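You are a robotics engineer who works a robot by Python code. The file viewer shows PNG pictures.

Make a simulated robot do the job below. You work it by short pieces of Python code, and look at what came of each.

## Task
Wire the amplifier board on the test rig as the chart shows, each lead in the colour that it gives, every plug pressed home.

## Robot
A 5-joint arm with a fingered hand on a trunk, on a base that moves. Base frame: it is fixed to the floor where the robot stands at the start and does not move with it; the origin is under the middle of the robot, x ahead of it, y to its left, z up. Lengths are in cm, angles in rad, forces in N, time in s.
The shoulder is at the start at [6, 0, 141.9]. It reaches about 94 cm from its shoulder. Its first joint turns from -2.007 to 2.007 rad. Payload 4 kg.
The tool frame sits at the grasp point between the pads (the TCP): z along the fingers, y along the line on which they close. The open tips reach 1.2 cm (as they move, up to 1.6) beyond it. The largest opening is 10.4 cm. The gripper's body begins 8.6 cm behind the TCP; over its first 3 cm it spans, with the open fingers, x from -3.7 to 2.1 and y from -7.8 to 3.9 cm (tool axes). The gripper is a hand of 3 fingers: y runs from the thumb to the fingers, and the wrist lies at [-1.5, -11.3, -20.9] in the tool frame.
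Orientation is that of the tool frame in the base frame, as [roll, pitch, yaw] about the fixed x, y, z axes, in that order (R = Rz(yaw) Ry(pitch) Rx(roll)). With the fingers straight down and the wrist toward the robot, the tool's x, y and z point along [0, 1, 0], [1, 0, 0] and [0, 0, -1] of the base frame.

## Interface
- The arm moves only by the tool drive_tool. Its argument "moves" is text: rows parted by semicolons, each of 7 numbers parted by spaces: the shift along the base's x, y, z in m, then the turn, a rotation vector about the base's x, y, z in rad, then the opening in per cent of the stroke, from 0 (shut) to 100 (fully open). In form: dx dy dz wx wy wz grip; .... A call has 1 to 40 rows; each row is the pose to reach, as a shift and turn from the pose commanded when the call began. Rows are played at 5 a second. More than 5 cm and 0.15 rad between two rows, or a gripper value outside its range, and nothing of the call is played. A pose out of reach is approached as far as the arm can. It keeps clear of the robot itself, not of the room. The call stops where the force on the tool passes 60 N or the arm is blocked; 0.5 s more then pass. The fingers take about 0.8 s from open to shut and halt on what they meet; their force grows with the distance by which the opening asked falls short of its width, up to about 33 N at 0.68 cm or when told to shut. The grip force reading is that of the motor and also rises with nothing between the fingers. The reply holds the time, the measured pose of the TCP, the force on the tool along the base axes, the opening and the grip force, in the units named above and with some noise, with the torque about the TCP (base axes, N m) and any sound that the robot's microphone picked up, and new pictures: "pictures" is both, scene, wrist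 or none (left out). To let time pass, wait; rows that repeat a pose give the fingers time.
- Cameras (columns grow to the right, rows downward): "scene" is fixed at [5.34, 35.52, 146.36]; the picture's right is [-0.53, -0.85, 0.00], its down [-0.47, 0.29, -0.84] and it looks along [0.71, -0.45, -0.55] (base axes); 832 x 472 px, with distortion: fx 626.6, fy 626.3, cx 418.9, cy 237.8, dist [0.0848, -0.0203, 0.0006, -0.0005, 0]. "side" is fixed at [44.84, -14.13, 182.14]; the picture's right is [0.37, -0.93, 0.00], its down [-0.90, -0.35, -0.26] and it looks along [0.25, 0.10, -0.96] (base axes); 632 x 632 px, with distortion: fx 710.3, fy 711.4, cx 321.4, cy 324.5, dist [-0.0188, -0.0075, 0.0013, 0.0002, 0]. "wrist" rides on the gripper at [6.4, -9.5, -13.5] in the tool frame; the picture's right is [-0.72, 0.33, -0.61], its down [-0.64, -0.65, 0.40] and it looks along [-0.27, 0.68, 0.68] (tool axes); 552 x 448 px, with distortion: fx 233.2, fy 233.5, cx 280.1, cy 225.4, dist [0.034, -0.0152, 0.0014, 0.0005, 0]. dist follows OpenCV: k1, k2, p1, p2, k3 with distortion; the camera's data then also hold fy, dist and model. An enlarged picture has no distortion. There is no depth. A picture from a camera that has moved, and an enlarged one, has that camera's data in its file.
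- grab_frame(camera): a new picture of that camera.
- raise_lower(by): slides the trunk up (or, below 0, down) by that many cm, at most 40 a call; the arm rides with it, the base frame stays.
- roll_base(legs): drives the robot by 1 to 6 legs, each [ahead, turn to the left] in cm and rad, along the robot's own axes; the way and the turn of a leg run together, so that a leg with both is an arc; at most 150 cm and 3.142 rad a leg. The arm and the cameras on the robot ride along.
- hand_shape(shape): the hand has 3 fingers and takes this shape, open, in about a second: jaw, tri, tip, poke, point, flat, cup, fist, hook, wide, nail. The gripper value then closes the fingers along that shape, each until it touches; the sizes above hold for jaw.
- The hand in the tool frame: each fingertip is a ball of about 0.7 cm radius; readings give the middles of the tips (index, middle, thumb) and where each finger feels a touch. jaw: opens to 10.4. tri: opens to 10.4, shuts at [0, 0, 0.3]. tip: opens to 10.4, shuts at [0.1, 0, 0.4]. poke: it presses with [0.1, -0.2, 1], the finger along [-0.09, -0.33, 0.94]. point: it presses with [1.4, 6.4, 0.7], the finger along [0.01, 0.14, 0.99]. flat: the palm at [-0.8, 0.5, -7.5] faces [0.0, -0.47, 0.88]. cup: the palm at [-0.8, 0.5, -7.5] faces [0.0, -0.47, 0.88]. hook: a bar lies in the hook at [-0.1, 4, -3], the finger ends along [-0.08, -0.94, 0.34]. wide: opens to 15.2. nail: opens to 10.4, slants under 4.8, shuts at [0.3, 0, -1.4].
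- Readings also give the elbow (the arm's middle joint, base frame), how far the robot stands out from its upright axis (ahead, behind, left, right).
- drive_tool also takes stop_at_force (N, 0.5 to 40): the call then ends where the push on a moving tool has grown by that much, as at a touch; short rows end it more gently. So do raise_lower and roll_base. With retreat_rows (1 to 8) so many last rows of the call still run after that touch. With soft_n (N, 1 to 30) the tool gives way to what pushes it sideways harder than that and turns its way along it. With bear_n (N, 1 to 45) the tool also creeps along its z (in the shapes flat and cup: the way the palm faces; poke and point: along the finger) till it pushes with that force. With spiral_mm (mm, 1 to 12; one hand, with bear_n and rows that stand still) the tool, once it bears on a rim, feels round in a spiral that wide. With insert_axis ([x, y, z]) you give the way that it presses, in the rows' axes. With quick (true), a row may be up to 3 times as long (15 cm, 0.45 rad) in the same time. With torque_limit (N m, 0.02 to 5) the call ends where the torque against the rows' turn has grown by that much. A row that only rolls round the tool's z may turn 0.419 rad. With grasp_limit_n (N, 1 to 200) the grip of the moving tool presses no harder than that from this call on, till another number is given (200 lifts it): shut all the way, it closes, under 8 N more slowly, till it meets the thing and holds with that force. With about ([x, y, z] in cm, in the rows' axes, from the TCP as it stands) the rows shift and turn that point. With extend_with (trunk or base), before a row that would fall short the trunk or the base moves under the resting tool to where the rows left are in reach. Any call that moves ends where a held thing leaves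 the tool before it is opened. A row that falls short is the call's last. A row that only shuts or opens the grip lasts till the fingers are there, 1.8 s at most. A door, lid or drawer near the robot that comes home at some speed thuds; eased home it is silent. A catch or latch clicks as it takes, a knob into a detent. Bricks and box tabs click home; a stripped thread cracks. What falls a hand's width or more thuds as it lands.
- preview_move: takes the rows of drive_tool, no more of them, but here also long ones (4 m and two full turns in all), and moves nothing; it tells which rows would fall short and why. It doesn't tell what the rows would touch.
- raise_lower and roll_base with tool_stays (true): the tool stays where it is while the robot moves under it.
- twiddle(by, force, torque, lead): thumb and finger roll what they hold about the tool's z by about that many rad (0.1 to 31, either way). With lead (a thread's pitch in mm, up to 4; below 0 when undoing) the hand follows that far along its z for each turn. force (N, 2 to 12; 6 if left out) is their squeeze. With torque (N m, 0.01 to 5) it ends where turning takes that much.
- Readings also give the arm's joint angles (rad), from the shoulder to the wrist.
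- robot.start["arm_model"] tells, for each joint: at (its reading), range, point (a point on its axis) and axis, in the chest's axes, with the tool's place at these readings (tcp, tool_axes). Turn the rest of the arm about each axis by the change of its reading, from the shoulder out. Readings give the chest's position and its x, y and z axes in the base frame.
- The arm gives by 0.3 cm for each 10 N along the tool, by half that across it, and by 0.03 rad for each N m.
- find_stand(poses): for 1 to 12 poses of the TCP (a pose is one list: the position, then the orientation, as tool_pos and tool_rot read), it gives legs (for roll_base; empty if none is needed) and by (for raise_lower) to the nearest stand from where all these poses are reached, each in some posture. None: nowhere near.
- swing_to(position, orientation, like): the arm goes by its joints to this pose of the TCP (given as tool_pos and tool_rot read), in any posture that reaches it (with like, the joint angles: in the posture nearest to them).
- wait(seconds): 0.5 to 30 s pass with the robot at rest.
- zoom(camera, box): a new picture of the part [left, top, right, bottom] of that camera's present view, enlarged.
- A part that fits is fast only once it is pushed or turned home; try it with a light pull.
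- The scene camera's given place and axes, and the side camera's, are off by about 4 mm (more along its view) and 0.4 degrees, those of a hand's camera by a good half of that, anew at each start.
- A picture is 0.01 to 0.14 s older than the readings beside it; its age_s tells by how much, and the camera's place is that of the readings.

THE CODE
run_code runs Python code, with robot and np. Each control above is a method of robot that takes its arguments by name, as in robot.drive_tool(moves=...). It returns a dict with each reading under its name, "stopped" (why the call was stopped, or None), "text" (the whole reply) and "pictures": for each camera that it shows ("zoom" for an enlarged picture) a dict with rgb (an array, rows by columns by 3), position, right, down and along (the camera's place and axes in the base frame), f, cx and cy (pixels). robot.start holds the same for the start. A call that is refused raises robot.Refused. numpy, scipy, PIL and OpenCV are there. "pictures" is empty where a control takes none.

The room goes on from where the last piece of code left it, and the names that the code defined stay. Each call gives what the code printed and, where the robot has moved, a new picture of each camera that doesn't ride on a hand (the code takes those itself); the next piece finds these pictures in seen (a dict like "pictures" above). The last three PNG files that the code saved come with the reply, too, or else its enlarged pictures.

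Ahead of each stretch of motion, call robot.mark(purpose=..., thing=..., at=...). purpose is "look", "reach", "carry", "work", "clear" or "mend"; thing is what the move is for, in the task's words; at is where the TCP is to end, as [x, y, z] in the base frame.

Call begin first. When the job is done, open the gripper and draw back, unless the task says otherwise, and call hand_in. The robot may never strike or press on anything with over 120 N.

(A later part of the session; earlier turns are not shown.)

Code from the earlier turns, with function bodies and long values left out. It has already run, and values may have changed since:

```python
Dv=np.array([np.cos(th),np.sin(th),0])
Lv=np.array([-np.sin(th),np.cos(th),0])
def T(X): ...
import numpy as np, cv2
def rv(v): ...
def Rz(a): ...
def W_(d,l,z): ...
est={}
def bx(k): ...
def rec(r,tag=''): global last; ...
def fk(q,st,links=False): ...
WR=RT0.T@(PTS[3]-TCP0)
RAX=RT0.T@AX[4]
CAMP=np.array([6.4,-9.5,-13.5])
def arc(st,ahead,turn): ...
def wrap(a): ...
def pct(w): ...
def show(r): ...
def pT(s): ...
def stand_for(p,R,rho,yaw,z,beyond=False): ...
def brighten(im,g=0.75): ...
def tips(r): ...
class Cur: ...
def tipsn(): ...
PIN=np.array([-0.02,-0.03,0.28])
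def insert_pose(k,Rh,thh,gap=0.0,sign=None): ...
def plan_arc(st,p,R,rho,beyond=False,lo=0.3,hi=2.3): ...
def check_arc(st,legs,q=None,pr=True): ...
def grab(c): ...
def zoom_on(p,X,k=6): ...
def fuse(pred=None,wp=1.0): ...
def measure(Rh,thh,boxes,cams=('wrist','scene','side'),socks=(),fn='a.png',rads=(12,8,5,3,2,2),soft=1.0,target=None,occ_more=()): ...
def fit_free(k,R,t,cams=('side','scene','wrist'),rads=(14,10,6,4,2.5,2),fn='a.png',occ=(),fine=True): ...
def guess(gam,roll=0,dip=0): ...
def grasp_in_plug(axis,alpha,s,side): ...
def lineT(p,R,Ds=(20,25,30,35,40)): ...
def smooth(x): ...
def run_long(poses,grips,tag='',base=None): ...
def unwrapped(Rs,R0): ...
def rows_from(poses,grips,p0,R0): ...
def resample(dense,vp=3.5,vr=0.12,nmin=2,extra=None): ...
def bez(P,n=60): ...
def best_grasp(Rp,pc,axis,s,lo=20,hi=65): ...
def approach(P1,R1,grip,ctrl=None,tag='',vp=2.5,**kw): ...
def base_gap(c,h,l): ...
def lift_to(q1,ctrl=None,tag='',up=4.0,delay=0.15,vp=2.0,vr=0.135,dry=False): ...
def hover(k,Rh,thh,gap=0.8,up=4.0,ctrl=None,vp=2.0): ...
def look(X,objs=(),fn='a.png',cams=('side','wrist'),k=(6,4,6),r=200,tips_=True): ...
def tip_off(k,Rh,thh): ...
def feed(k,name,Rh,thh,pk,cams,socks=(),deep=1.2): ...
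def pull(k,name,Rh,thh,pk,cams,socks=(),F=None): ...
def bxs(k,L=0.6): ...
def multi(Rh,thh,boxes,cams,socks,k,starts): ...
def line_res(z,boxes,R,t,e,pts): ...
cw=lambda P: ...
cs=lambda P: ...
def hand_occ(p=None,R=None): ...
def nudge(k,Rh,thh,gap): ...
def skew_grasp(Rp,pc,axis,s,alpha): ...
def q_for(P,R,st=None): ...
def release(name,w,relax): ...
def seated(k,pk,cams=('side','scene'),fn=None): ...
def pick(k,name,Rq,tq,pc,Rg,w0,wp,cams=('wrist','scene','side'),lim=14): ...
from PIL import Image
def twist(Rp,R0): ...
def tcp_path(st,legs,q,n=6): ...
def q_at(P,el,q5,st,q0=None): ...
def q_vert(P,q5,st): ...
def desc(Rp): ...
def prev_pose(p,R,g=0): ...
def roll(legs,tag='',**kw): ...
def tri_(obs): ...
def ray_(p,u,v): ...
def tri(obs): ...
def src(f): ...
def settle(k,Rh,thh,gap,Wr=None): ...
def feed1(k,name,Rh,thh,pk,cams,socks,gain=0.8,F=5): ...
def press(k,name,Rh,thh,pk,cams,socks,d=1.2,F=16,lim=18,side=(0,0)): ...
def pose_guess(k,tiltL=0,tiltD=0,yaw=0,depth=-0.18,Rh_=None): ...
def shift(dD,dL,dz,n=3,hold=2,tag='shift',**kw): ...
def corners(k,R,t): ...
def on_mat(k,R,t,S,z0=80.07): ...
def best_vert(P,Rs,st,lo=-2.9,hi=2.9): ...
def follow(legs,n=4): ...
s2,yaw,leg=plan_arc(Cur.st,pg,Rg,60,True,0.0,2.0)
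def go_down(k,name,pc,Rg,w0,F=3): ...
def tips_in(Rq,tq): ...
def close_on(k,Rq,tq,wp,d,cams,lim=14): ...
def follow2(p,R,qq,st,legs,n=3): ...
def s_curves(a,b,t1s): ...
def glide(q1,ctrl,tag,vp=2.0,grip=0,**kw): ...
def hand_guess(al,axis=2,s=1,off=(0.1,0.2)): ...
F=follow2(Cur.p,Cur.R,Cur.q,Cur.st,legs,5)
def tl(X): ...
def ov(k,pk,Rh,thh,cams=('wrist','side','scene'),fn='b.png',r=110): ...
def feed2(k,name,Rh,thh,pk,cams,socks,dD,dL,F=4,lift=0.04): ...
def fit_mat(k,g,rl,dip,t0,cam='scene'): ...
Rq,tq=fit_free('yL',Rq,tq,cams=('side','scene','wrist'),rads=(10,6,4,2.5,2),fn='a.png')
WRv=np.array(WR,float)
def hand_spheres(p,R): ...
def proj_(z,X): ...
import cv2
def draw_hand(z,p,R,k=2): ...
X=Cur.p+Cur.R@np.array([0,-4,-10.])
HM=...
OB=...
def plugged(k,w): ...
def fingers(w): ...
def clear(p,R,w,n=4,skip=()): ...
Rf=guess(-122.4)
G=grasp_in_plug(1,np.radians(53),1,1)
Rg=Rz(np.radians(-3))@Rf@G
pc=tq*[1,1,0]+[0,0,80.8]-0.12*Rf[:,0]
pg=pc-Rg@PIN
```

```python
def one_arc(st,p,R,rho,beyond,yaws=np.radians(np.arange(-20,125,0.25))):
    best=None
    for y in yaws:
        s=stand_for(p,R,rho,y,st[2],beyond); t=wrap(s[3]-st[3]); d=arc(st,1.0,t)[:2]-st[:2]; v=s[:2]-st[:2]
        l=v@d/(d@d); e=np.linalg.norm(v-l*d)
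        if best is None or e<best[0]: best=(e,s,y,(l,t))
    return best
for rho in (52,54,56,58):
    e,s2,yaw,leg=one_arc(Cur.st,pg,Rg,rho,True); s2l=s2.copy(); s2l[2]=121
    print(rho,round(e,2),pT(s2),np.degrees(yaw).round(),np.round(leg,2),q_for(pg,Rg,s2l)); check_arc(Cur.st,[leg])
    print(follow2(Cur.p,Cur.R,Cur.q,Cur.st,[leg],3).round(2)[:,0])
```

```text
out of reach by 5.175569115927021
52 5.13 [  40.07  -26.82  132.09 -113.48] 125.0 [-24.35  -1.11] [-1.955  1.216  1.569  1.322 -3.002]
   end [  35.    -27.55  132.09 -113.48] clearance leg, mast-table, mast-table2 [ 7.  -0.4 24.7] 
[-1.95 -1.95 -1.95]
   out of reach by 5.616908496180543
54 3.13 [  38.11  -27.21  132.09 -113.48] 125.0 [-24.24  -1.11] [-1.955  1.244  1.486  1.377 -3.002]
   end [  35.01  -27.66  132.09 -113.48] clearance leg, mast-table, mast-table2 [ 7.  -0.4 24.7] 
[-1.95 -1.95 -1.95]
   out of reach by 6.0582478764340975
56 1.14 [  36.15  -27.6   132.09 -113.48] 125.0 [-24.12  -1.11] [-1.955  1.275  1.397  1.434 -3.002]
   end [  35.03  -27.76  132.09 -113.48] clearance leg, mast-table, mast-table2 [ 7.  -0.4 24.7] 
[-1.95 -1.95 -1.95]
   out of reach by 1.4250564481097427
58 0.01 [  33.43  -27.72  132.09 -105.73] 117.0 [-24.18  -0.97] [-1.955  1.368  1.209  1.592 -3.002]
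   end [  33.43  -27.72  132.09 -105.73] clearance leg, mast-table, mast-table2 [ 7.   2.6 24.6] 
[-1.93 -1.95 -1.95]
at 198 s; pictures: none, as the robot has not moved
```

```python
def plan2(s2,stay=True,t1s=np.arange(-1.2,1.21,0.04),q0min=-1.82,n=4,gap=3.5):
    out=[]
    for legs in s_curves(Cur.st,s2,t1s):
        c=sum(abs(a)+25*abs(t) for a,t in legs)+(12 if legs[0][0]*legs[1][0]<0 and min(abs(legs[0][0]),abs(legs[1][0]))>2 else 0)
        if max(abs(legs[0][0]),abs(legs[1][0]))<140: out.append((c,legs))
    out.sort(key=lambda x:x[0]); res=[]
    for c,legs in out:
        ck=check_arc(Cur.st,legs,None,False)[1]
        if min(ck)<gap: continue
        F=follow2(Cur.p,Cur.R,Cur.q,Cur.st,legs,4) if stay else None
        if stay and (F[:,0].min()<q0min or F[:,5].max()>0.05 or F[:,2].max()>2.45 or F[:,2].min()<0.45): continue
        res.append((round(c,1),np.round(legs,3).tolist(),np.round(ck,1).tolist(),None if F is None else F[-1,:5].round(2).tolist()))
        if len(res)>=n: break
    return res
for rho,yaw in ((56,70),(56,80),(56,90),(59,80),(59,90)):
    s2=stand_for(pg,Rg,rho,np.radians(yaw),Cur.st[2],True); s2l=s2.copy(); s2l[2]=121
    print(rho,yaw,pT(s2),q_for(pg,Rg,s2l))
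    for r_ in plan2(s2,n=1): print('    ',r_)
```

```text
56 70 [ 30.65 -27.97 132.09 -58.73] [-1.226  1.472  1.11   1.629 -1.994]
     (np.float64(92.4), [[-34.298, -0.8], [9.867, 0.648]], [7.5, 7.5, 24.9], [-1.38, 0.89, 2.12, 0.13, -1.67])
56 80 [ 31.58 -27.51 132.09 -68.73] [-1.401  1.472  1.11   1.629 -1.994]
56 90 [ 32.59 -27.22 132.09 -78.73] [-1.575  1.472  1.11   1.629 -1.994]
59 80 [ 28.64 -28.1  132.09 -68.73] [-1.4    1.554  0.911  1.746 -1.995]
     (np.float64(44.5), [[-23.273, -0.56], [-1.393, 0.233]], [6.9, 7.3, 24.3], [-1.55, 0.92, 2.02, 0.2, -1.68])
59 90 [ 29.65 -27.8  132.09 -78.73] [-1.575  1.554  0.911  1.746 -1.995]
     (np.float64(101.4), [[-39.412, -0.96], [14.523, 0.459]], [7.7, 6.0, 25.2], [-1.72, 0.92, 2.02, 0.2, -1.68])
at 198 s; pictures: none, as the robot has not moved
```

```python
for rho in (59,59.5,60,60.5,61,62):
    e,s2,yaw,leg=one_arc(Cur.st,pg,Rg,rho,True); s2l=s2.copy(); s2l[2]=120
    print(rho,round(e,2),pT(s2),np.degrees(yaw).round(),np.round(leg,2),q_for(pg,Rg,s2l),follow2(Cur.p,Cur.R,Cur.q,Cur.st,[leg],3).round(2)[:,0])
```

```text
59 0.01 [ 31.52 -27.73 132.09 -96.73] 108.0 [-24.37  -0.82] [-1.889  1.522  0.946  1.743 -1.995] [-1.88 -1.95 -1.95]
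59.5 0.01 [ 30.56 -27.79 132.09 -92.23] 104.0 [-24.48  -0.74] [-1.811  1.538  0.909  1.764 -1.995] [-1.85 -1.91 -1.95]
60 0.0 [ 29.6  -27.89 132.09 -87.73] 99.0 [-24.61  -0.66] [-1.732  1.555  0.869  1.787 -1.995] [-1.83 -1.85 -1.88]
60.5 0.01 [ 28.64 -28.02 132.09 -83.23] 94.0 [-24.76  -0.58] [-1.653  1.573  0.828  1.81  -1.995] [-1.8  -1.8  -1.79]
61 0.01 [ 27.71 -28.19 132.09 -78.98] 90.0 [-24.91  -0.51] [-1.579  1.593  0.783  1.835 -1.995] [-1.77 -1.75 -1.72]
62 0.01 [ 25.9  -28.61 132.09 -70.73] 82.0 [-25.25  -0.36] [-1.435  1.639  0.68   1.891 -1.995] [-1.72 -1.65 -1.57]
at 198 s; pictures: none, as the robot has not moved
```

```python
e,s2,yaw,leg=one_arc(Cur.st,pg,Rg,60.8,True); check_arc(Cur.st,[leg])
robot.mark(purpose='reach',thing='yellow lead, second plug',at=Cur.p.round(1).tolist())
r=roll([leg],'to yL2',tool_stays=True)
Rg=skew_grasp(Rf,pc,1,1,53); pg=pc-Rg@PIN
print(clear(pg,Rg,2.2,5,('mat',)))
s2l=Cur.st.copy(); s2l[2]=118; print(q_for(pg,Rg,s2l))
G2,Rg2=best_grasp(Rf,pc,1,1)
```

```text
end [ 28.09 -28.12 132.09 -80.73] clearance leg, mast-table, mast-table2 [ 7.   7.3 24.3] 
t 203.5 stopped None TCP(D,L,z) [ 68.98 -24.35  92.15] F [-0.3 -0.1 -0.5] tq [0.01, -0.01, -0.02] w 2.39 gf 0.0 q [-1.749  0.935  1.957  0.25  -1.684] stand [ 28.32 -28.4  131.98] -80.97
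    fingertips: [[-0.01, 1.94, 0.37], [-0.88, -0.44, -4.65], [-0.1, -2.01, 0.22]]
    wanted [ 28.09 -28.12 132.09 -80.73] got [ 28.25 -28.43 131.97 -81.  ]
   skew -2.5
rAC 0.5@z-14 rig 0.8@z-2 pAC 1.0@z-14 sOUT 1.8@z-12 sAC 2.3@z-12
[-1.623  1.515  0.884  1.811 -1.995]
   alpha 46.9
at 204 s; pictures: scene, side
```

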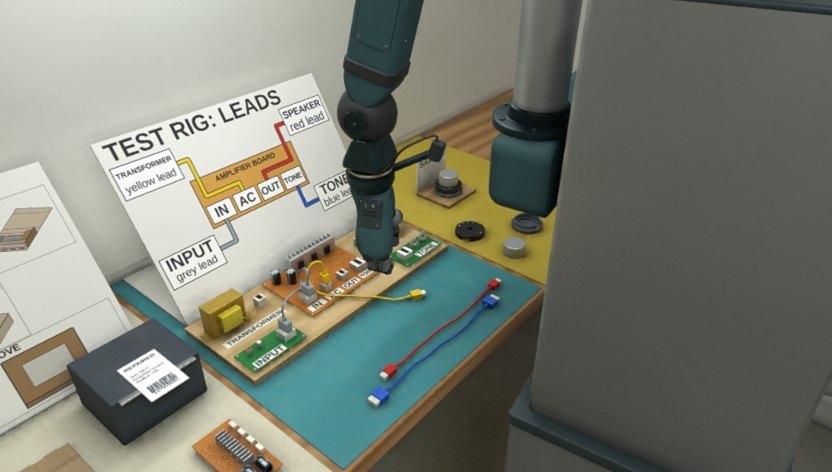

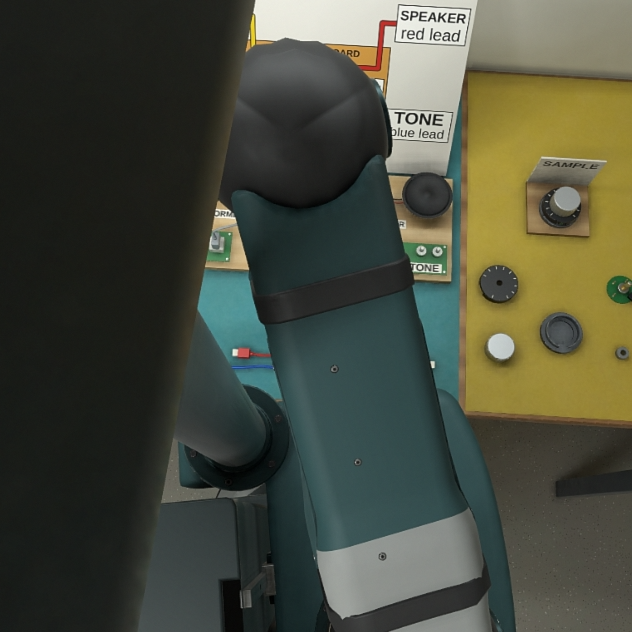

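```python
P1=pc+[0,0,14.5]
robot.mark(purpose='reach',thing='yellow lead, second plug',at=(pg+[0,0,2.5]).round(1).tolist())
approach(P1,Rg,pct(2.4),tag='pre yL2',vp=3)
r=rec(robot.raise_lower(by=-12),'trunk down'); show(r); fuse()
look(tq,[(bx('yL'),Rq,tq)],'a.png',cams=('scene','wrist'))
C=grab('scene'); z=zoom_on(C,W_(77,-24,85),3); Image.fromarray(z['rgb']).resize((1248,708)).save('b.png')
```

```text
t 206.2 stopped None TCP(D,L,z) [ 69.21 -30.06  95.55] F [-0.2 -0.5  0. ] tq [-0.01, -0.01, -0.02] w 2.39 gf 0.0 q [-1.618  1.497  0.911  1.799 -1.998] stand [ 28.25 -28.46 132.08] -81.06
    fingertips: [[-0.01, 1.94, 0.37], [-0.88, -0.44, -4.65], [0.01, -2.03, 0.24]]
    joints allow a turn about the tool's z of: [0.0, 0.0]
    off aim [-0.   -0.06  0.01] [ 0.1  -0.12 -0.02]
t 208.4 stopped None TCP(D,L,z) [ 69.17 -30.    83.6 ] F [ 0.2 -0.2  0.4] tq [-0.07, 0.0, -0.01] w 2.39 gf 0.1 q [-1.618  1.503  0.908  1.799 -1.997] stand [ 28.32 -28.37 120.35] -81.08
    fingertips: [[-0.01, 1.94, 0.37], [-0.88, -0.44, -4.65], [0.01, -2.03, 0.24]]
at 208 s; pictures: scene, side, a.png, b.png
```

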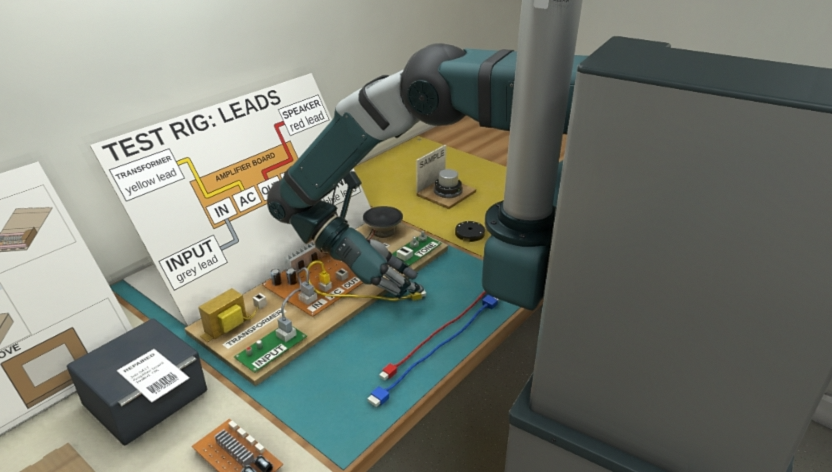

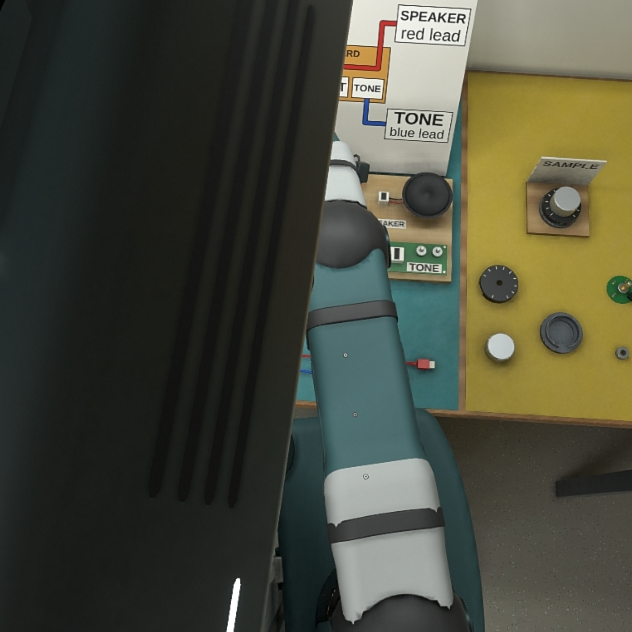

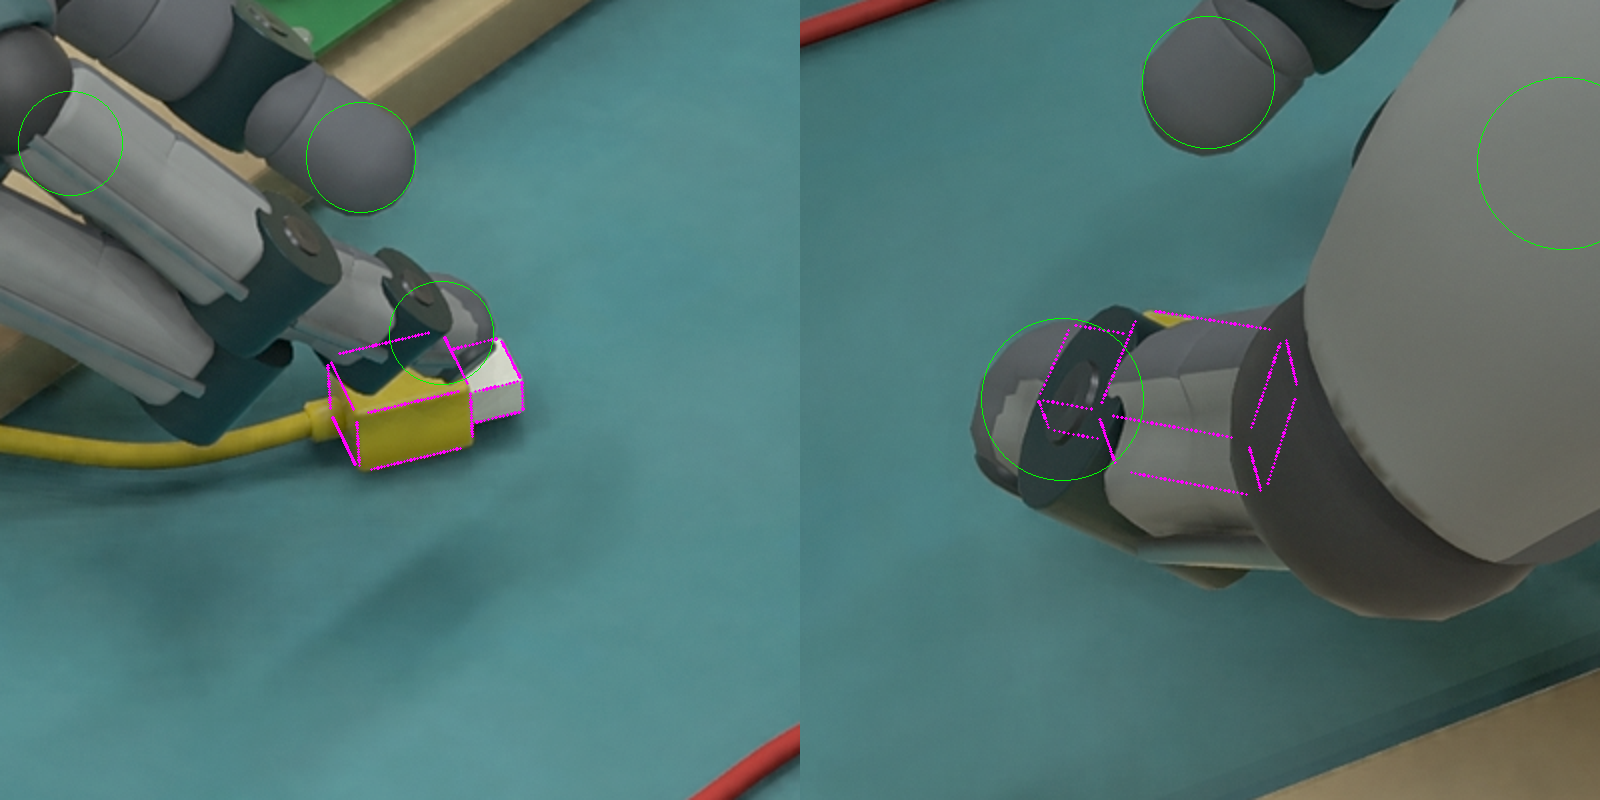

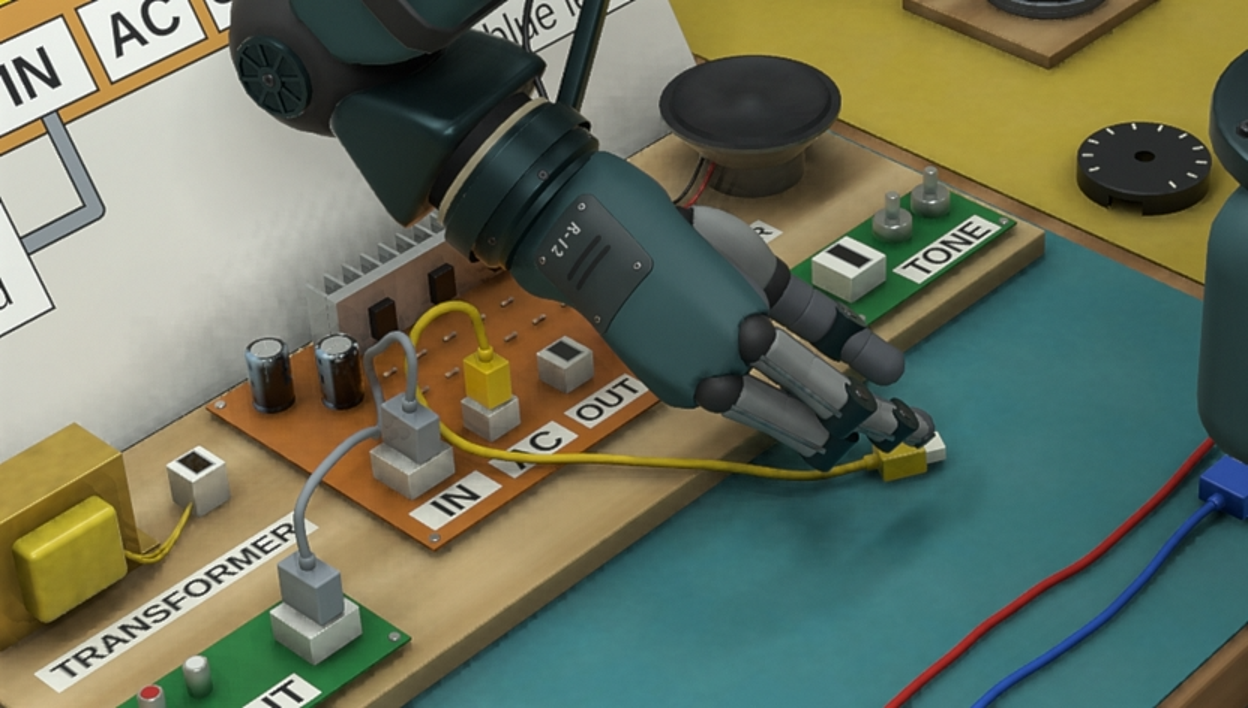

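```python
r=go_down('yL','yellow lead, second plug',pc*[1,1,0]+[0,0,80.62],Rg,2.3,F=3)
print(tips_in(Rq,tq),[T(t[0]).round(2) for t in tipsn()[::2]])
look(tq,[(bx('yL'),Rq,tq)],'a.png',cams=('scene','wrist'))
C=grab('scene'); z=zoom_on(C,W_(77,-24,85),3); Image.fromarray(z['rgb']).resize((1248,708)).save('b.png')
```

```text
t 210.3 stopped stopped in row 6: the force on the tool changed by as much as was asked; the commanded pose now lies on the row's line, as far along as the tool got TCP(D,L,z) [ 69.29 -30.    81.12] F [0.3 0.3 1. ] tq [0.01, -0.01, -0.04] w 2.45 gf 0.0 q [-1.62   1.581  0.817  1.81  -1.997] stand [ 28.33 -28.46 120.22] -81.09
    fingertips: [[0.04, 1.78, 0.43], [-0.88, -0.44, -4.65], [0.01, -2.03, 0.24]]
    touch: [-, -, [-0.59, -2.12, 1.02]]
    joints allow a turn about the tool's z of: [0.0, 0.0]
    stopped in row 6: the force on the tool changed by as much as was asked; the commanded pose now lies on the row's line, as far along as the tool got
    off aim [ 0.04 -0.06  0.33] [ 0.07 -0.11 -0.02]
[array([-0.01, -1.74,  0.28]), array([0.  , 2.07, 0.3 ])] [array([ 67.6 , -29.29,  80.91]), array([ 70.82, -31.33,  81.  ])]
at 210 s; pictures: scene, side, a.png, b.png
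```

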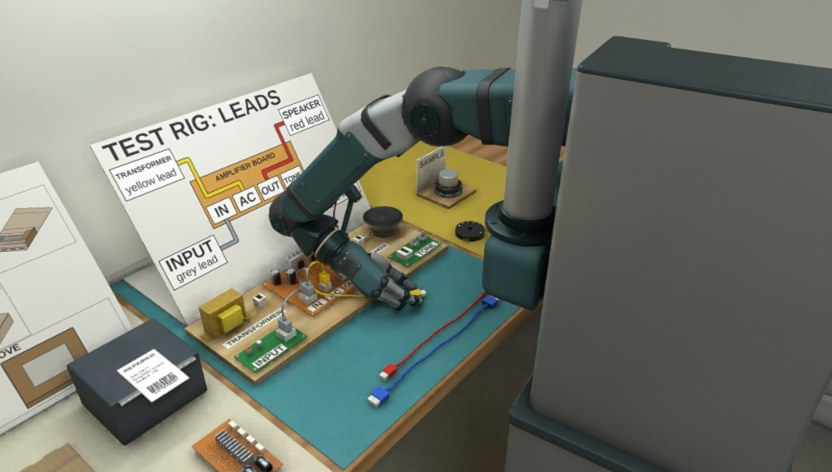

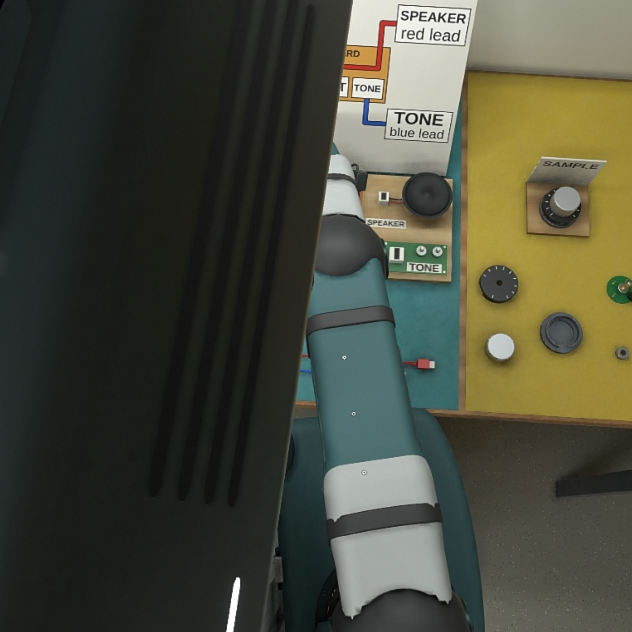

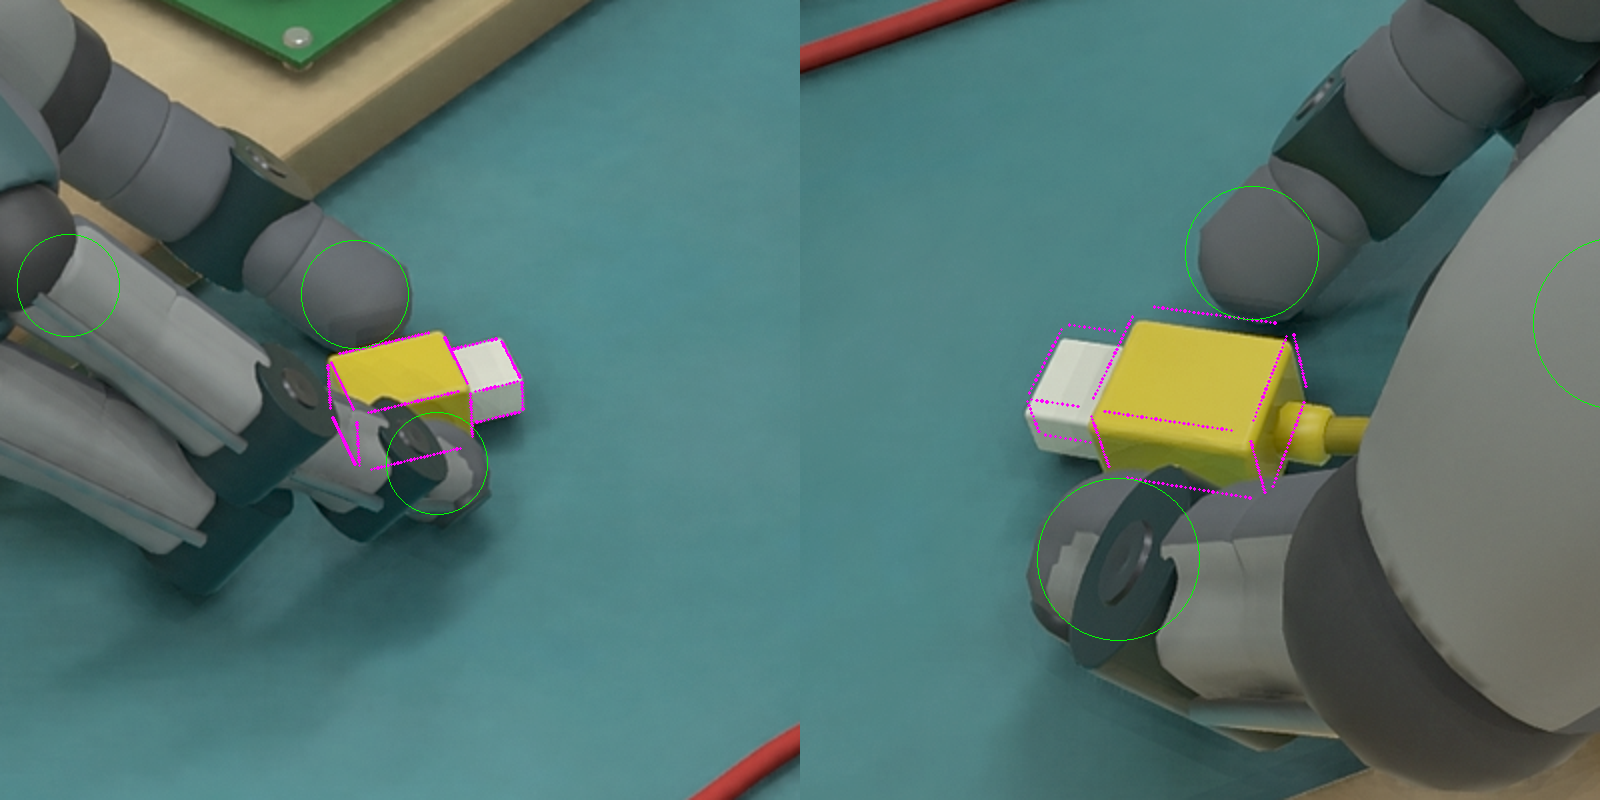

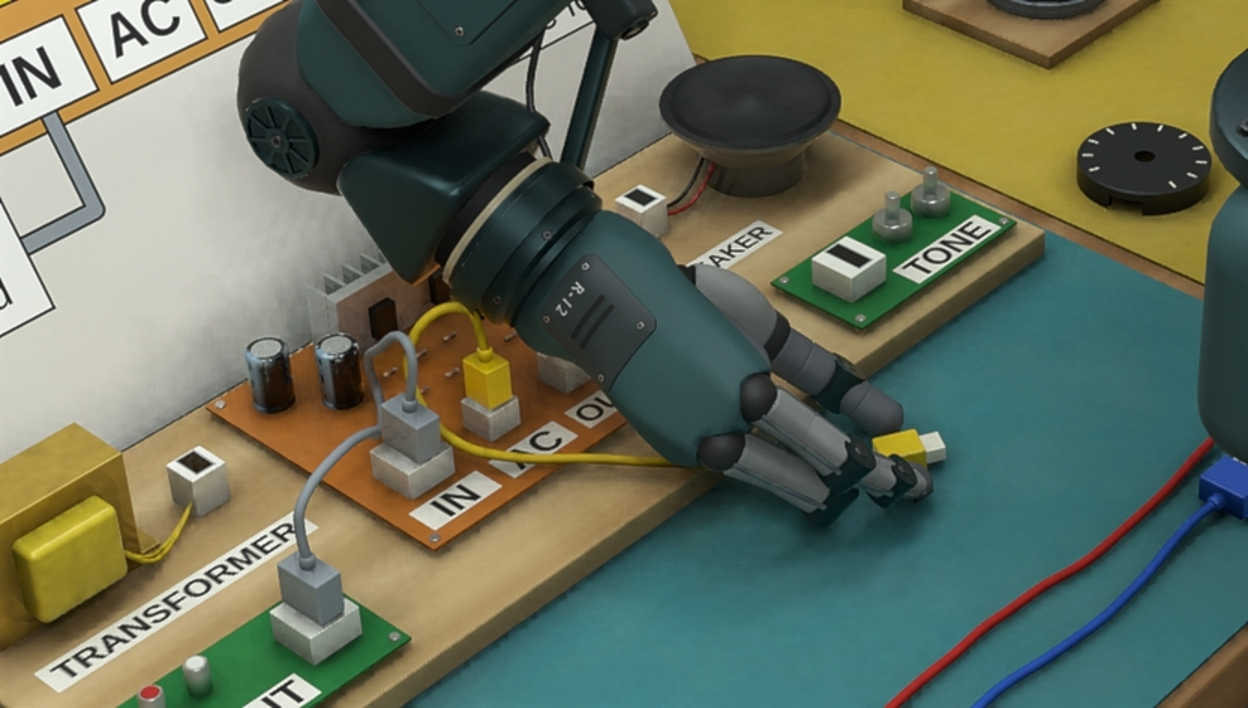

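```python
Rh,thh=close_on('yL',Rq,tq,1.38,-0.1*Rf[:,0]+[0,0,-0.2],('wrist','scene'))
print([(Rh.T@(np.array(f,float)-thh)).round(2) for f in last['fingertips'][::2]],Rh.round(2),np.degrees(np.arctan2(Rh[2,0],Rh[0,0])))
```

```text
t 211.8 stopped None TCP(D,L,z) [ 69.47 -29.91  80.95] F [-1.5 -0.4  3.5] tq [0.01, -0.04, -0.04] w 1.5 gf 13.3 q [-1.62   1.593  0.798  1.819 -1.997] stand [ 28.43 -28.39 120.23] -81.09
    mean force: [-0.42, -1.07, 2.78]
    fingertips: [[0.17, 1.1, 0.23], [-0.78, -0.32, -5.82], [0.05, -1.15, 0.15]]
    touch: [[0.22, 0.67, 0.36], -, [0.18, -0.83, 0.46]]
    joints allow a turn about the tool's z of: [0.0, 0.0]
   fit n [('wrist', 71), ('scene', 76)] [] px 0.12 tool moved [-0.05 -0.05  0.01] in hand [-0.12 -0.01  0.56] turned [ 0.8 -0.1 -1.3] pinch in plug [-0.14 -0.02  0.41]
[array([-0.15, -1.1 ,  0.44]), array([-0.13,  1.15,  0.38])] [[ 0.64 -0.04  0.77]
 [-0.07 -1.    0.01]
 [ 0.77 -0.06 -0.64]] 50.35496287072855
at 212 s; pictures: scene, side, a.png
```

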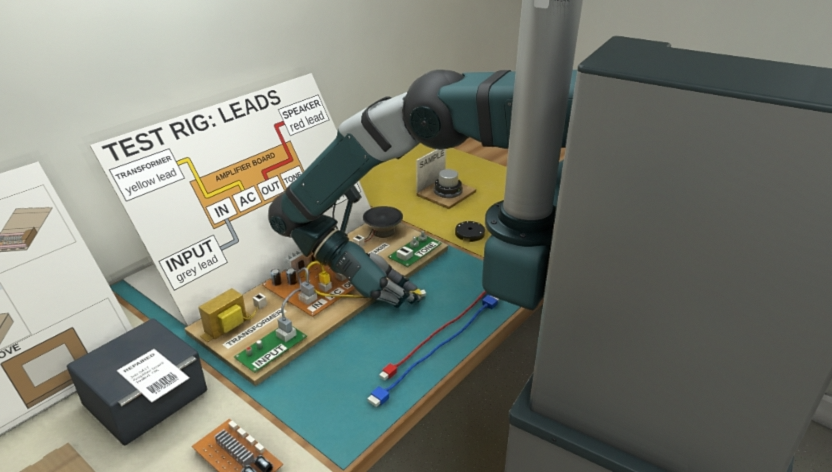

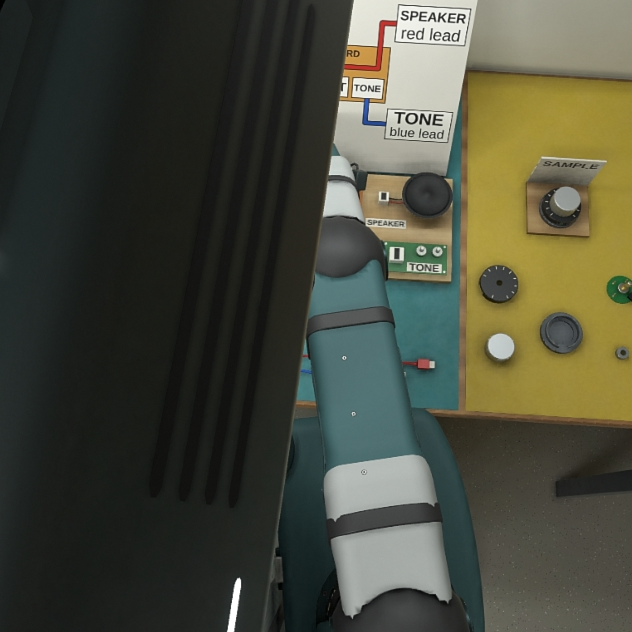

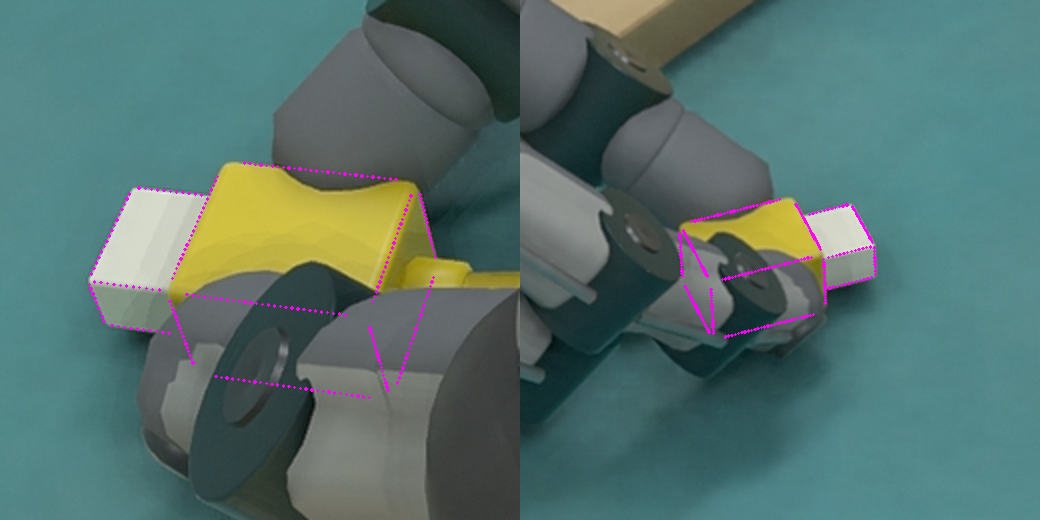

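```python
def ins_pose(k,Rh,thh,gap,tD=0,tL=0):
    """insertion pose with the plug tilted tD about D and tL about L (deg), the tip gap over the slot"""
    p,R=insert_pose(k,Rh,thh,gap); tip=est[k][:3]+[0,0,gap]
    Q=rv(np.radians(tD)*Dv+np.radians(tL)*Lv); return tip+Q@(p-tip),Q@R
pI,RI=ins_pose('TR',Rh,thh,0,3,-4); print(lineT(pI,RI)); print(clear(*ins_pose('TR',Rh,thh,-0.7,3,-4),1.38,3,('sTR',)))
q1=best_vert(W_(69,-19,92),[Cur.R,RI],Cur.st,-2.9,1.5); print(q1); p1,R1=fk(q1,Cur.st); print(desc(R1@Rh),T(p1+R1@WR))
lift_to(q1,dry=True,up=5,delay=0.12)
```

```text
az  -34.6  wrist [ 72.  -0. 101.] cam [75.  2. 91.] | (20,36;63) (25,32;57) (30,29;51) (35,25;45) (40,22;39)
core 0.6@z-5 coil 1.3@z-5 rig 1.8@z0
[-1.822  0.693  1.898  0.55  -0.8  ]
bearing -162 dip 35 twist 9 [ 71.716 -16.049 115.744]
   17 rows; camera lowest 94.4 wrist farthest D 88.7
[[69.0, -30.0, 81.0], [69.0, -29.0, 84.0], [69.0, -26.0, 87.0], [69.0, -24.0, 89.0], [69.0, -22.0, 90.0], [69.0, -19.0, 92.0]]
at 212 s; pictures: none, as the robot has not moved
```

```python
q1,_=q_vert(W_(69,-21.5,91),-0.9,Cur.st); p1,R1=fk(q1,Cur.st); print(q1)
robot.mark(purpose='carry',thing='yellow lead to TRANSFORMER',at=p1.round(1).tolist())
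lift_to(q1,tag='lift yL2',up=5,delay=0.12)
Rh,thh=measure(Rh,thh,bx('yL'),cams=('wrist','scene'))
print([(Rh.T@(np.array(f,float)-thh)).round(2) for f in last['fingertips'][::2]],np.degrees(np.arctan2(Rh[2,0],Rh[0,0])))
pI,RI=ins_pose('TR',Rh,thh,0,3,-4); print(lineT(pI,RI)); print(clear(*ins_pose('TR',Rh,thh,-0.7,3,-4),1.38,3,('sTR',)))
```

```text
[-1.776  0.699  1.933  0.509 -0.9  ]
   16 rows; camera lowest 94.4 wrist farthest D 88.7
t 215.4 stopped None TCP(D,L,z) [ 69.13 -21.27  91.08] F [ 0.8 -0.5  0.4] tq [0.0, -0.01, -0.01] w 1.44 gf 14.3 q [-1.775  0.702  1.93   0.511 -0.895] stand [ 28.33 -28.4  120.24] -81.1
    fingertips: [[0.17, 1.1, 0.23], [-0.82, -0.22, -5.91], [0.05, -1.15, 0.15]]
    touch: [[0.07, 0.73, 0.26], -, [0.13, -0.69, 0.24]]
    joints allow a turn about the tool's z of: [0.0, 0.0]
    off aim [ 0.05  0.03 -0.11] [-0.03  0.09 -0.19]
   fit n [('wrist', 67), ('scene', 125)] [] px 0.28 tool moved [-0.07  0.03 -0.06] in hand [-0.15 -0.01  0.59] turned [-0.6  2.4 -1.9] pinch in plug [-0.12 -0.03  0.46]
[array([-0.14, -1.12,  0.46]), array([-0.1 ,  1.14,  0.47])] 48.06371035860009
az  -37.7  wrist [ 72.   1. 100.] cam [76.  2. 90.] | (20,41;66) (25,38;60) (30,34;54) (35,30;47) (40,26;41)
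core 0.4@z-5 coil 0.9@z-5 rig 1.8@z0
at 216 s; pictures: scene, side, a.png
```

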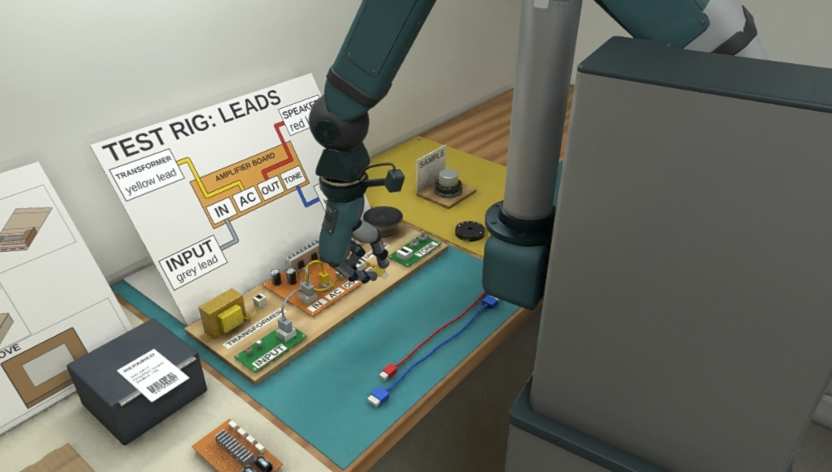

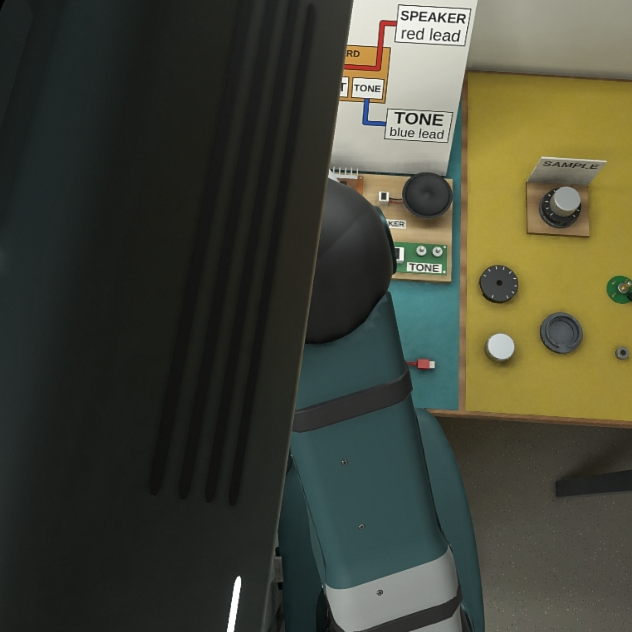

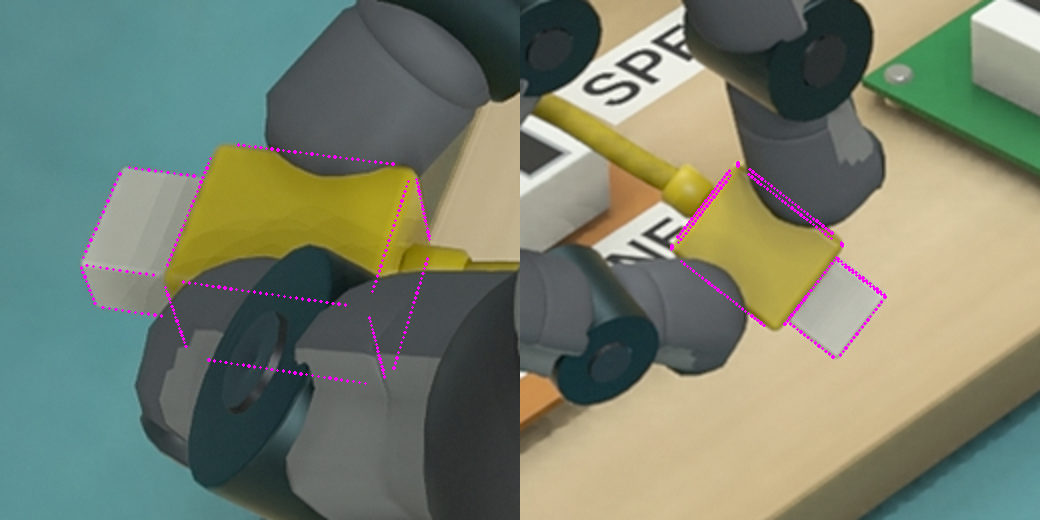

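```python
import copy
pI,RI=ins_pose('TR',Rh,thh,0,1,-4); print(lineT(pI,RI)); print(clear(*ins_pose('TR',Rh,thh,-0.7,1,-4),1.38,3,('sTR',)))
def virt(st,f):
    sv=(Cur.p,Cur.R,Cur.st); Cur.p,Cur.R=fk(Cur.q,st); Cur.st=st
    try: return f()
    finally: Cur.p,Cur.R,Cur.st=sv
for l1 in ((-12,0.0),(-14,-0.05)):
    stA=arc(Cur.st,*l1); print('TCP after',T(fk(Cur.q,stA)[0]).round(1))
    for rho,yaw in ((61,25),(61,35),(61,45),(63,35),(63,45),(63,55)):
        s2=stand_for(pI,RI,rho,np.radians(yaw),Cur.st[2]); print('  ',rho,yaw,pT(s2),q_for(pI,RI,s2),virt(stA,lambda: plan2(s2,n=1)))
C=grab('scene'); z=zoom_on(C,W_(77,-20,86),3.5); Image.fromarray(z['rgb']).resize((1248,708)).save('b.png')
```

```text
az  -38.7  wrist [ 72.   2. 100.] cam [76.  3. 89.] | (20,44;67) (25,40;61) (30,36;54) (35,32;48) (40,28;41)
core 0.4@z-5 coil 0.7@z-5 rig 1.8@z0
TCP after [67.1 -9.4 91. ]
   61 25 [ 22.11  45.18 120.21 -63.67] [-0.438  1.367  1.026 -0.292 -0.846] [(np.float64(96.7), [[-65.518, -0.16], [3.592, 0.462]], [4.8, 14.5, 68.0], [-0.31, 1.16, 0.98, 1.01, -2.06])]
   61 35 [ 23.08  45.56 120.21 -73.67] [-0.613  1.367  1.026 -0.292 -0.846] []
   61 45 [ 24.11  45.77 120.21 -83.67] [-0.787  1.367  1.026 -0.292 -0.846] []
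   63 35 [ 21.52  46.81 120.21 -73.67] [-0.613  1.435  0.874 -0.208 -0.846] [(np.float64(77.3), [[-64.863, -0.16], [1.201, 0.288]], [4.8, 14.5, 68.0], [-0.49, 1.24, 0.81, 1.09, -2.05])]
   63 45 [ 22.54  47.02 120.21 -83.67] [-0.787  1.435  0.874 -0.208 -0.846] []
   63 55 [ 23.59  47.04 120.21 -93.67] [-0.962  1.435  0.874 -0.208 -0.846] []
TCP after [67.5 -9.4 91. ]
   61 25 [ 22.11  45.18 120.21 -63.67] [-0.438  1.367  1.026 -0.292 -0.846] [(np.float64(72.8), [[-58.508, -0.08], [-1.455, 0.432]], [3.7, 14.1, 70.4], [-0.31, 1.17, 0.94, 1.02, -2.0])]
   61 35 [ 23.08  45.56 120.21 -73.67] [-0.613  1.367  1.026 -0.292 -0.846] []
   61 45 [ 24.11  45.77 120.21 -83.67] [-0.787  1.367  1.026 -0.292 -0.846] []
   63 35 [ 21.52  46.81 120.21 -73.67] [-0.613  1.435  0.874 -0.208 -0.846] [(np.float64(70.1), [[-53.406, -0.08], [-8.242, 0.258]], [3.8, 14.1, 70.1], [-0.49, 1.26, 0.76, 1.11, -2.0])]
   63 45 [ 22.54  47.02 120.21 -83.67] [-0.787  1.435  0.874 -0.208 -0.846] []
   63 55 [ 23.59  47.04 120.21 -93.67] [-0.962  1.435  0.874 -0.208 -0.846] []
at 216 s; pictures: b.png
```

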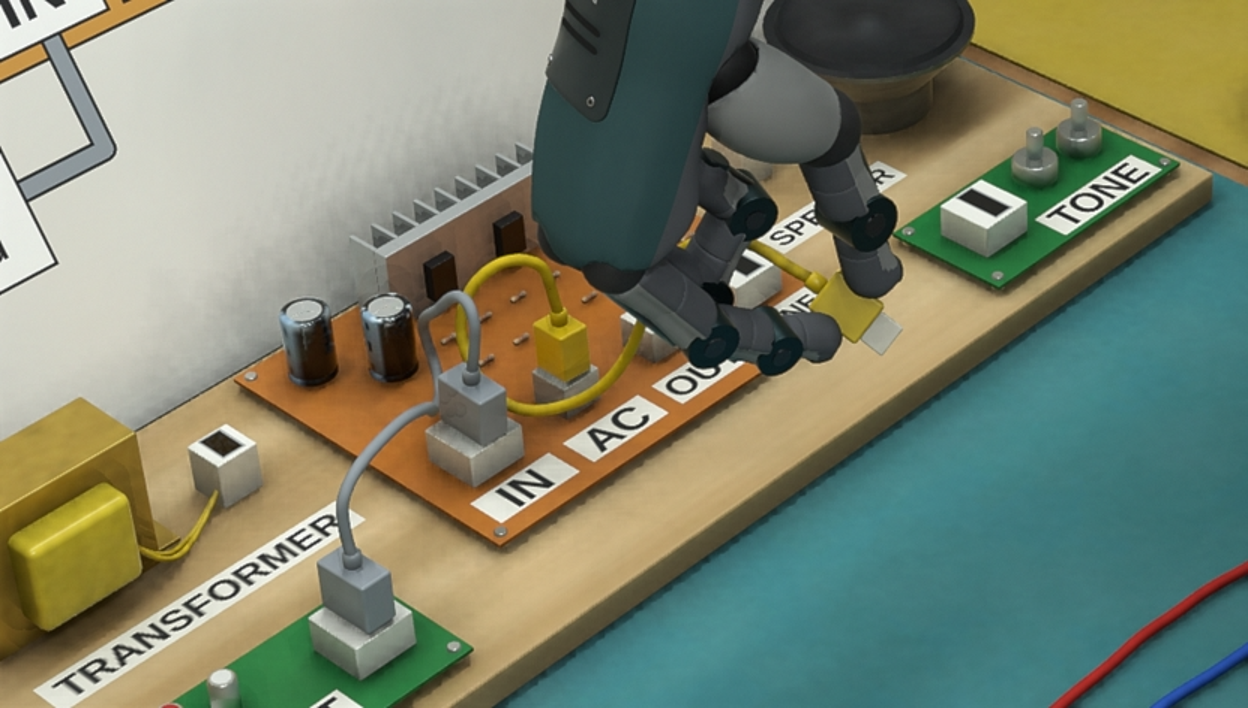

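```python
e,sF,yaw,leg=one_arc(Cur.st,pI,RI,62.5,False); print(round(e,2),pT(sF),np.degrees(yaw).round(),np.round(leg,2),q_for(pI,RI,sF)); check_arc(Cur.st,[leg])
for u in (0.8,0.83,0.86):
    la=(leg[0]*u,leg[1]*u); F=follow2(Cur.p,Cur.R,Cur.q,Cur.st,[la],5); print(u,pT(arc(Cur.st,*la)),F[:,0].min().round(2),F[-1].round(2))
```

```text
0.06 [ 23.85  46.74 120.21 -92.42] 54.0 [-75.44  -0.2 ] [-0.94   1.416  0.915 -0.23  -0.846]
   end [ 23.91  46.74 120.21 -92.42] clearance leg, mast-table, mast-table2 [ 2.2 12.7 56.7] 
0.8 [ 23.57  31.66 120.21 -90.13] -1.54 [-0.83  1.18  0.93  1.03 -2.    0.  ]
0.83 [ 23.58  33.92 120.21 -90.48] -1.53 [-0.81  1.25  0.79  1.1  -2.02  0.  ]
0.86 [ 23.61  36.18 120.21 -90.82] -1.52 [-0.79  1.35  0.6   1.2  -2.05  0.  ]
at 216 s; pictures: none, as the robot has not moved
```

```python
for rho,yaw,lb in ((62,30,12),(62,36,12),(63,36,12),(63,42,13),(62,30,9)):
    sF=stand_for(pI,RI,rho,np.radians(yaw),Cur.st[2]); sA=arc(sF,lb,1e-6)
    print(rho,yaw,pT(sF),q_for(pI,RI,sF),np.round(check_arc(sA,[(-lb,1e-6)],None,False)[1],1),plan2(sA,n=1,gap=3))
```

```text
62 30 [ 21.8   46.02 120.21 -68.67] [-0.525  1.399  0.954 -0.252 -0.846] [ 1.7 15.9 99. ] []
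62 36 [ 22.4   46.22 120.21 -74.67] [-0.63   1.399  0.954 -0.252 -0.846] [ 2.3 15.7 99. ] []
63 36 [ 21.62  46.84 120.21 -74.67] [-0.63   1.435  0.874 -0.208 -0.846] [ 2.9 16.5 99. ] []
63 42 [ 22.23  46.98 120.21 -80.67] [-0.735  1.435  0.874 -0.208 -0.846] [ 3.2 16.2 99. ] []
62 30 [ 21.8   46.02 120.21 -68.67] [-0.525  1.399  0.954 -0.252 -0.846] [ 2.1 17.  99. ] []
at 216 s; pictures: none, as the robot has not moved
```

```python
e,sF,yaw,leg=one_arc(Cur.st,pI,RI,64.5,False); sl=sF.copy(); sl[2]=113.7
print(round(e,2),pT(sF),np.round(leg,2),q_for(pI,RI,sl)); check_arc(Cur.st,[leg])
la=(leg[0]*0.79,leg[1]*0.79); F=follow2(Cur.p,Cur.R,Cur.q,Cur.st,[la],5); print(F[-1].round(2))
assert F[-1,2]>0.7
robot.mark(purpose='carry',thing='yellow lead to TRANSFORMER',at=Cur.p.round(1).tolist())
r=roll([la],'to TR a',tool_stays=True)
Rh,thh=measure(Rh,thh,bx('yL'),cams=('wrist','side'))
print([(Rh.T@(np.array(f,float)-thh)).round(2) for f in last['fingertips'][::2]],np.degrees(np.arctan2(Rh[2,0],Rh[0,0])))
pI,RI=ins_pose('TR',Rh,thh,0,1,-4); print(lineT(pI,RI)); print(clear(*ins_pose('TR',Rh,thh,-0.7,1,-4),1.38,3,('sTR',)))
```

```text
0.01 [ 22.    47.99 120.21 -89.67] [-76.77  -0.15] [-0.892  1.324  0.894 -0.117 -0.846]
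   end [ 21.99  47.99 120.21 -89.67] clearance leg, mast-table, mast-table2 [ 4.1 12.8 56.7] 
[-0.8   1.22  0.86  1.07 -1.99  0.  ]
t 228.0 stopped None TCP(D,L,z) [ 68.97 -21.09  91.1 ] F [0.4 0.1 1. ] tq [0.0, 0.04, 0.01] w 1.38 gf 14.1 q [-0.799  1.216  0.86   1.066 -1.99 ] stand [ 22.65  32.27 120.25] -88.2
    fingertips: [[0.07, 1.05, 0.29], [-0.82, -0.22, -5.91], [0.13, -1.32, 0.24]]
    touch: [[0.12, 0.51, 0.28], -, [0.11, -0.85, 0.24]]
    wanted [ 22.34  31.87 120.21 -87.85] got [ 22.6   32.22 120.25 -88.21]
   fit n [('wrist', 65), ('side', 56)] [] px 0.12 tool moved [-0.1   0.04 -0.03] in hand [-0.2  -0.11  0.61] turned [-2.6  0.6  2.7] pinch in plug [-0.05 -0.03  0.45]
[array([-0.08, -1.17,  0.39]), array([-0.03,  1.2 ,  0.51])] 47.500079032613215
az  -40.1  wrist [ 73.   2. 101.] cam [76.  3. 90.] | (20,47;70) (25,43;63) (30,38;57) (35,34;50) (40,30;44)
core 0.1@z-5 coil 0.7@z-5 rig 1.9@z0
at 228 s; pictures: scene, side, a.png
```

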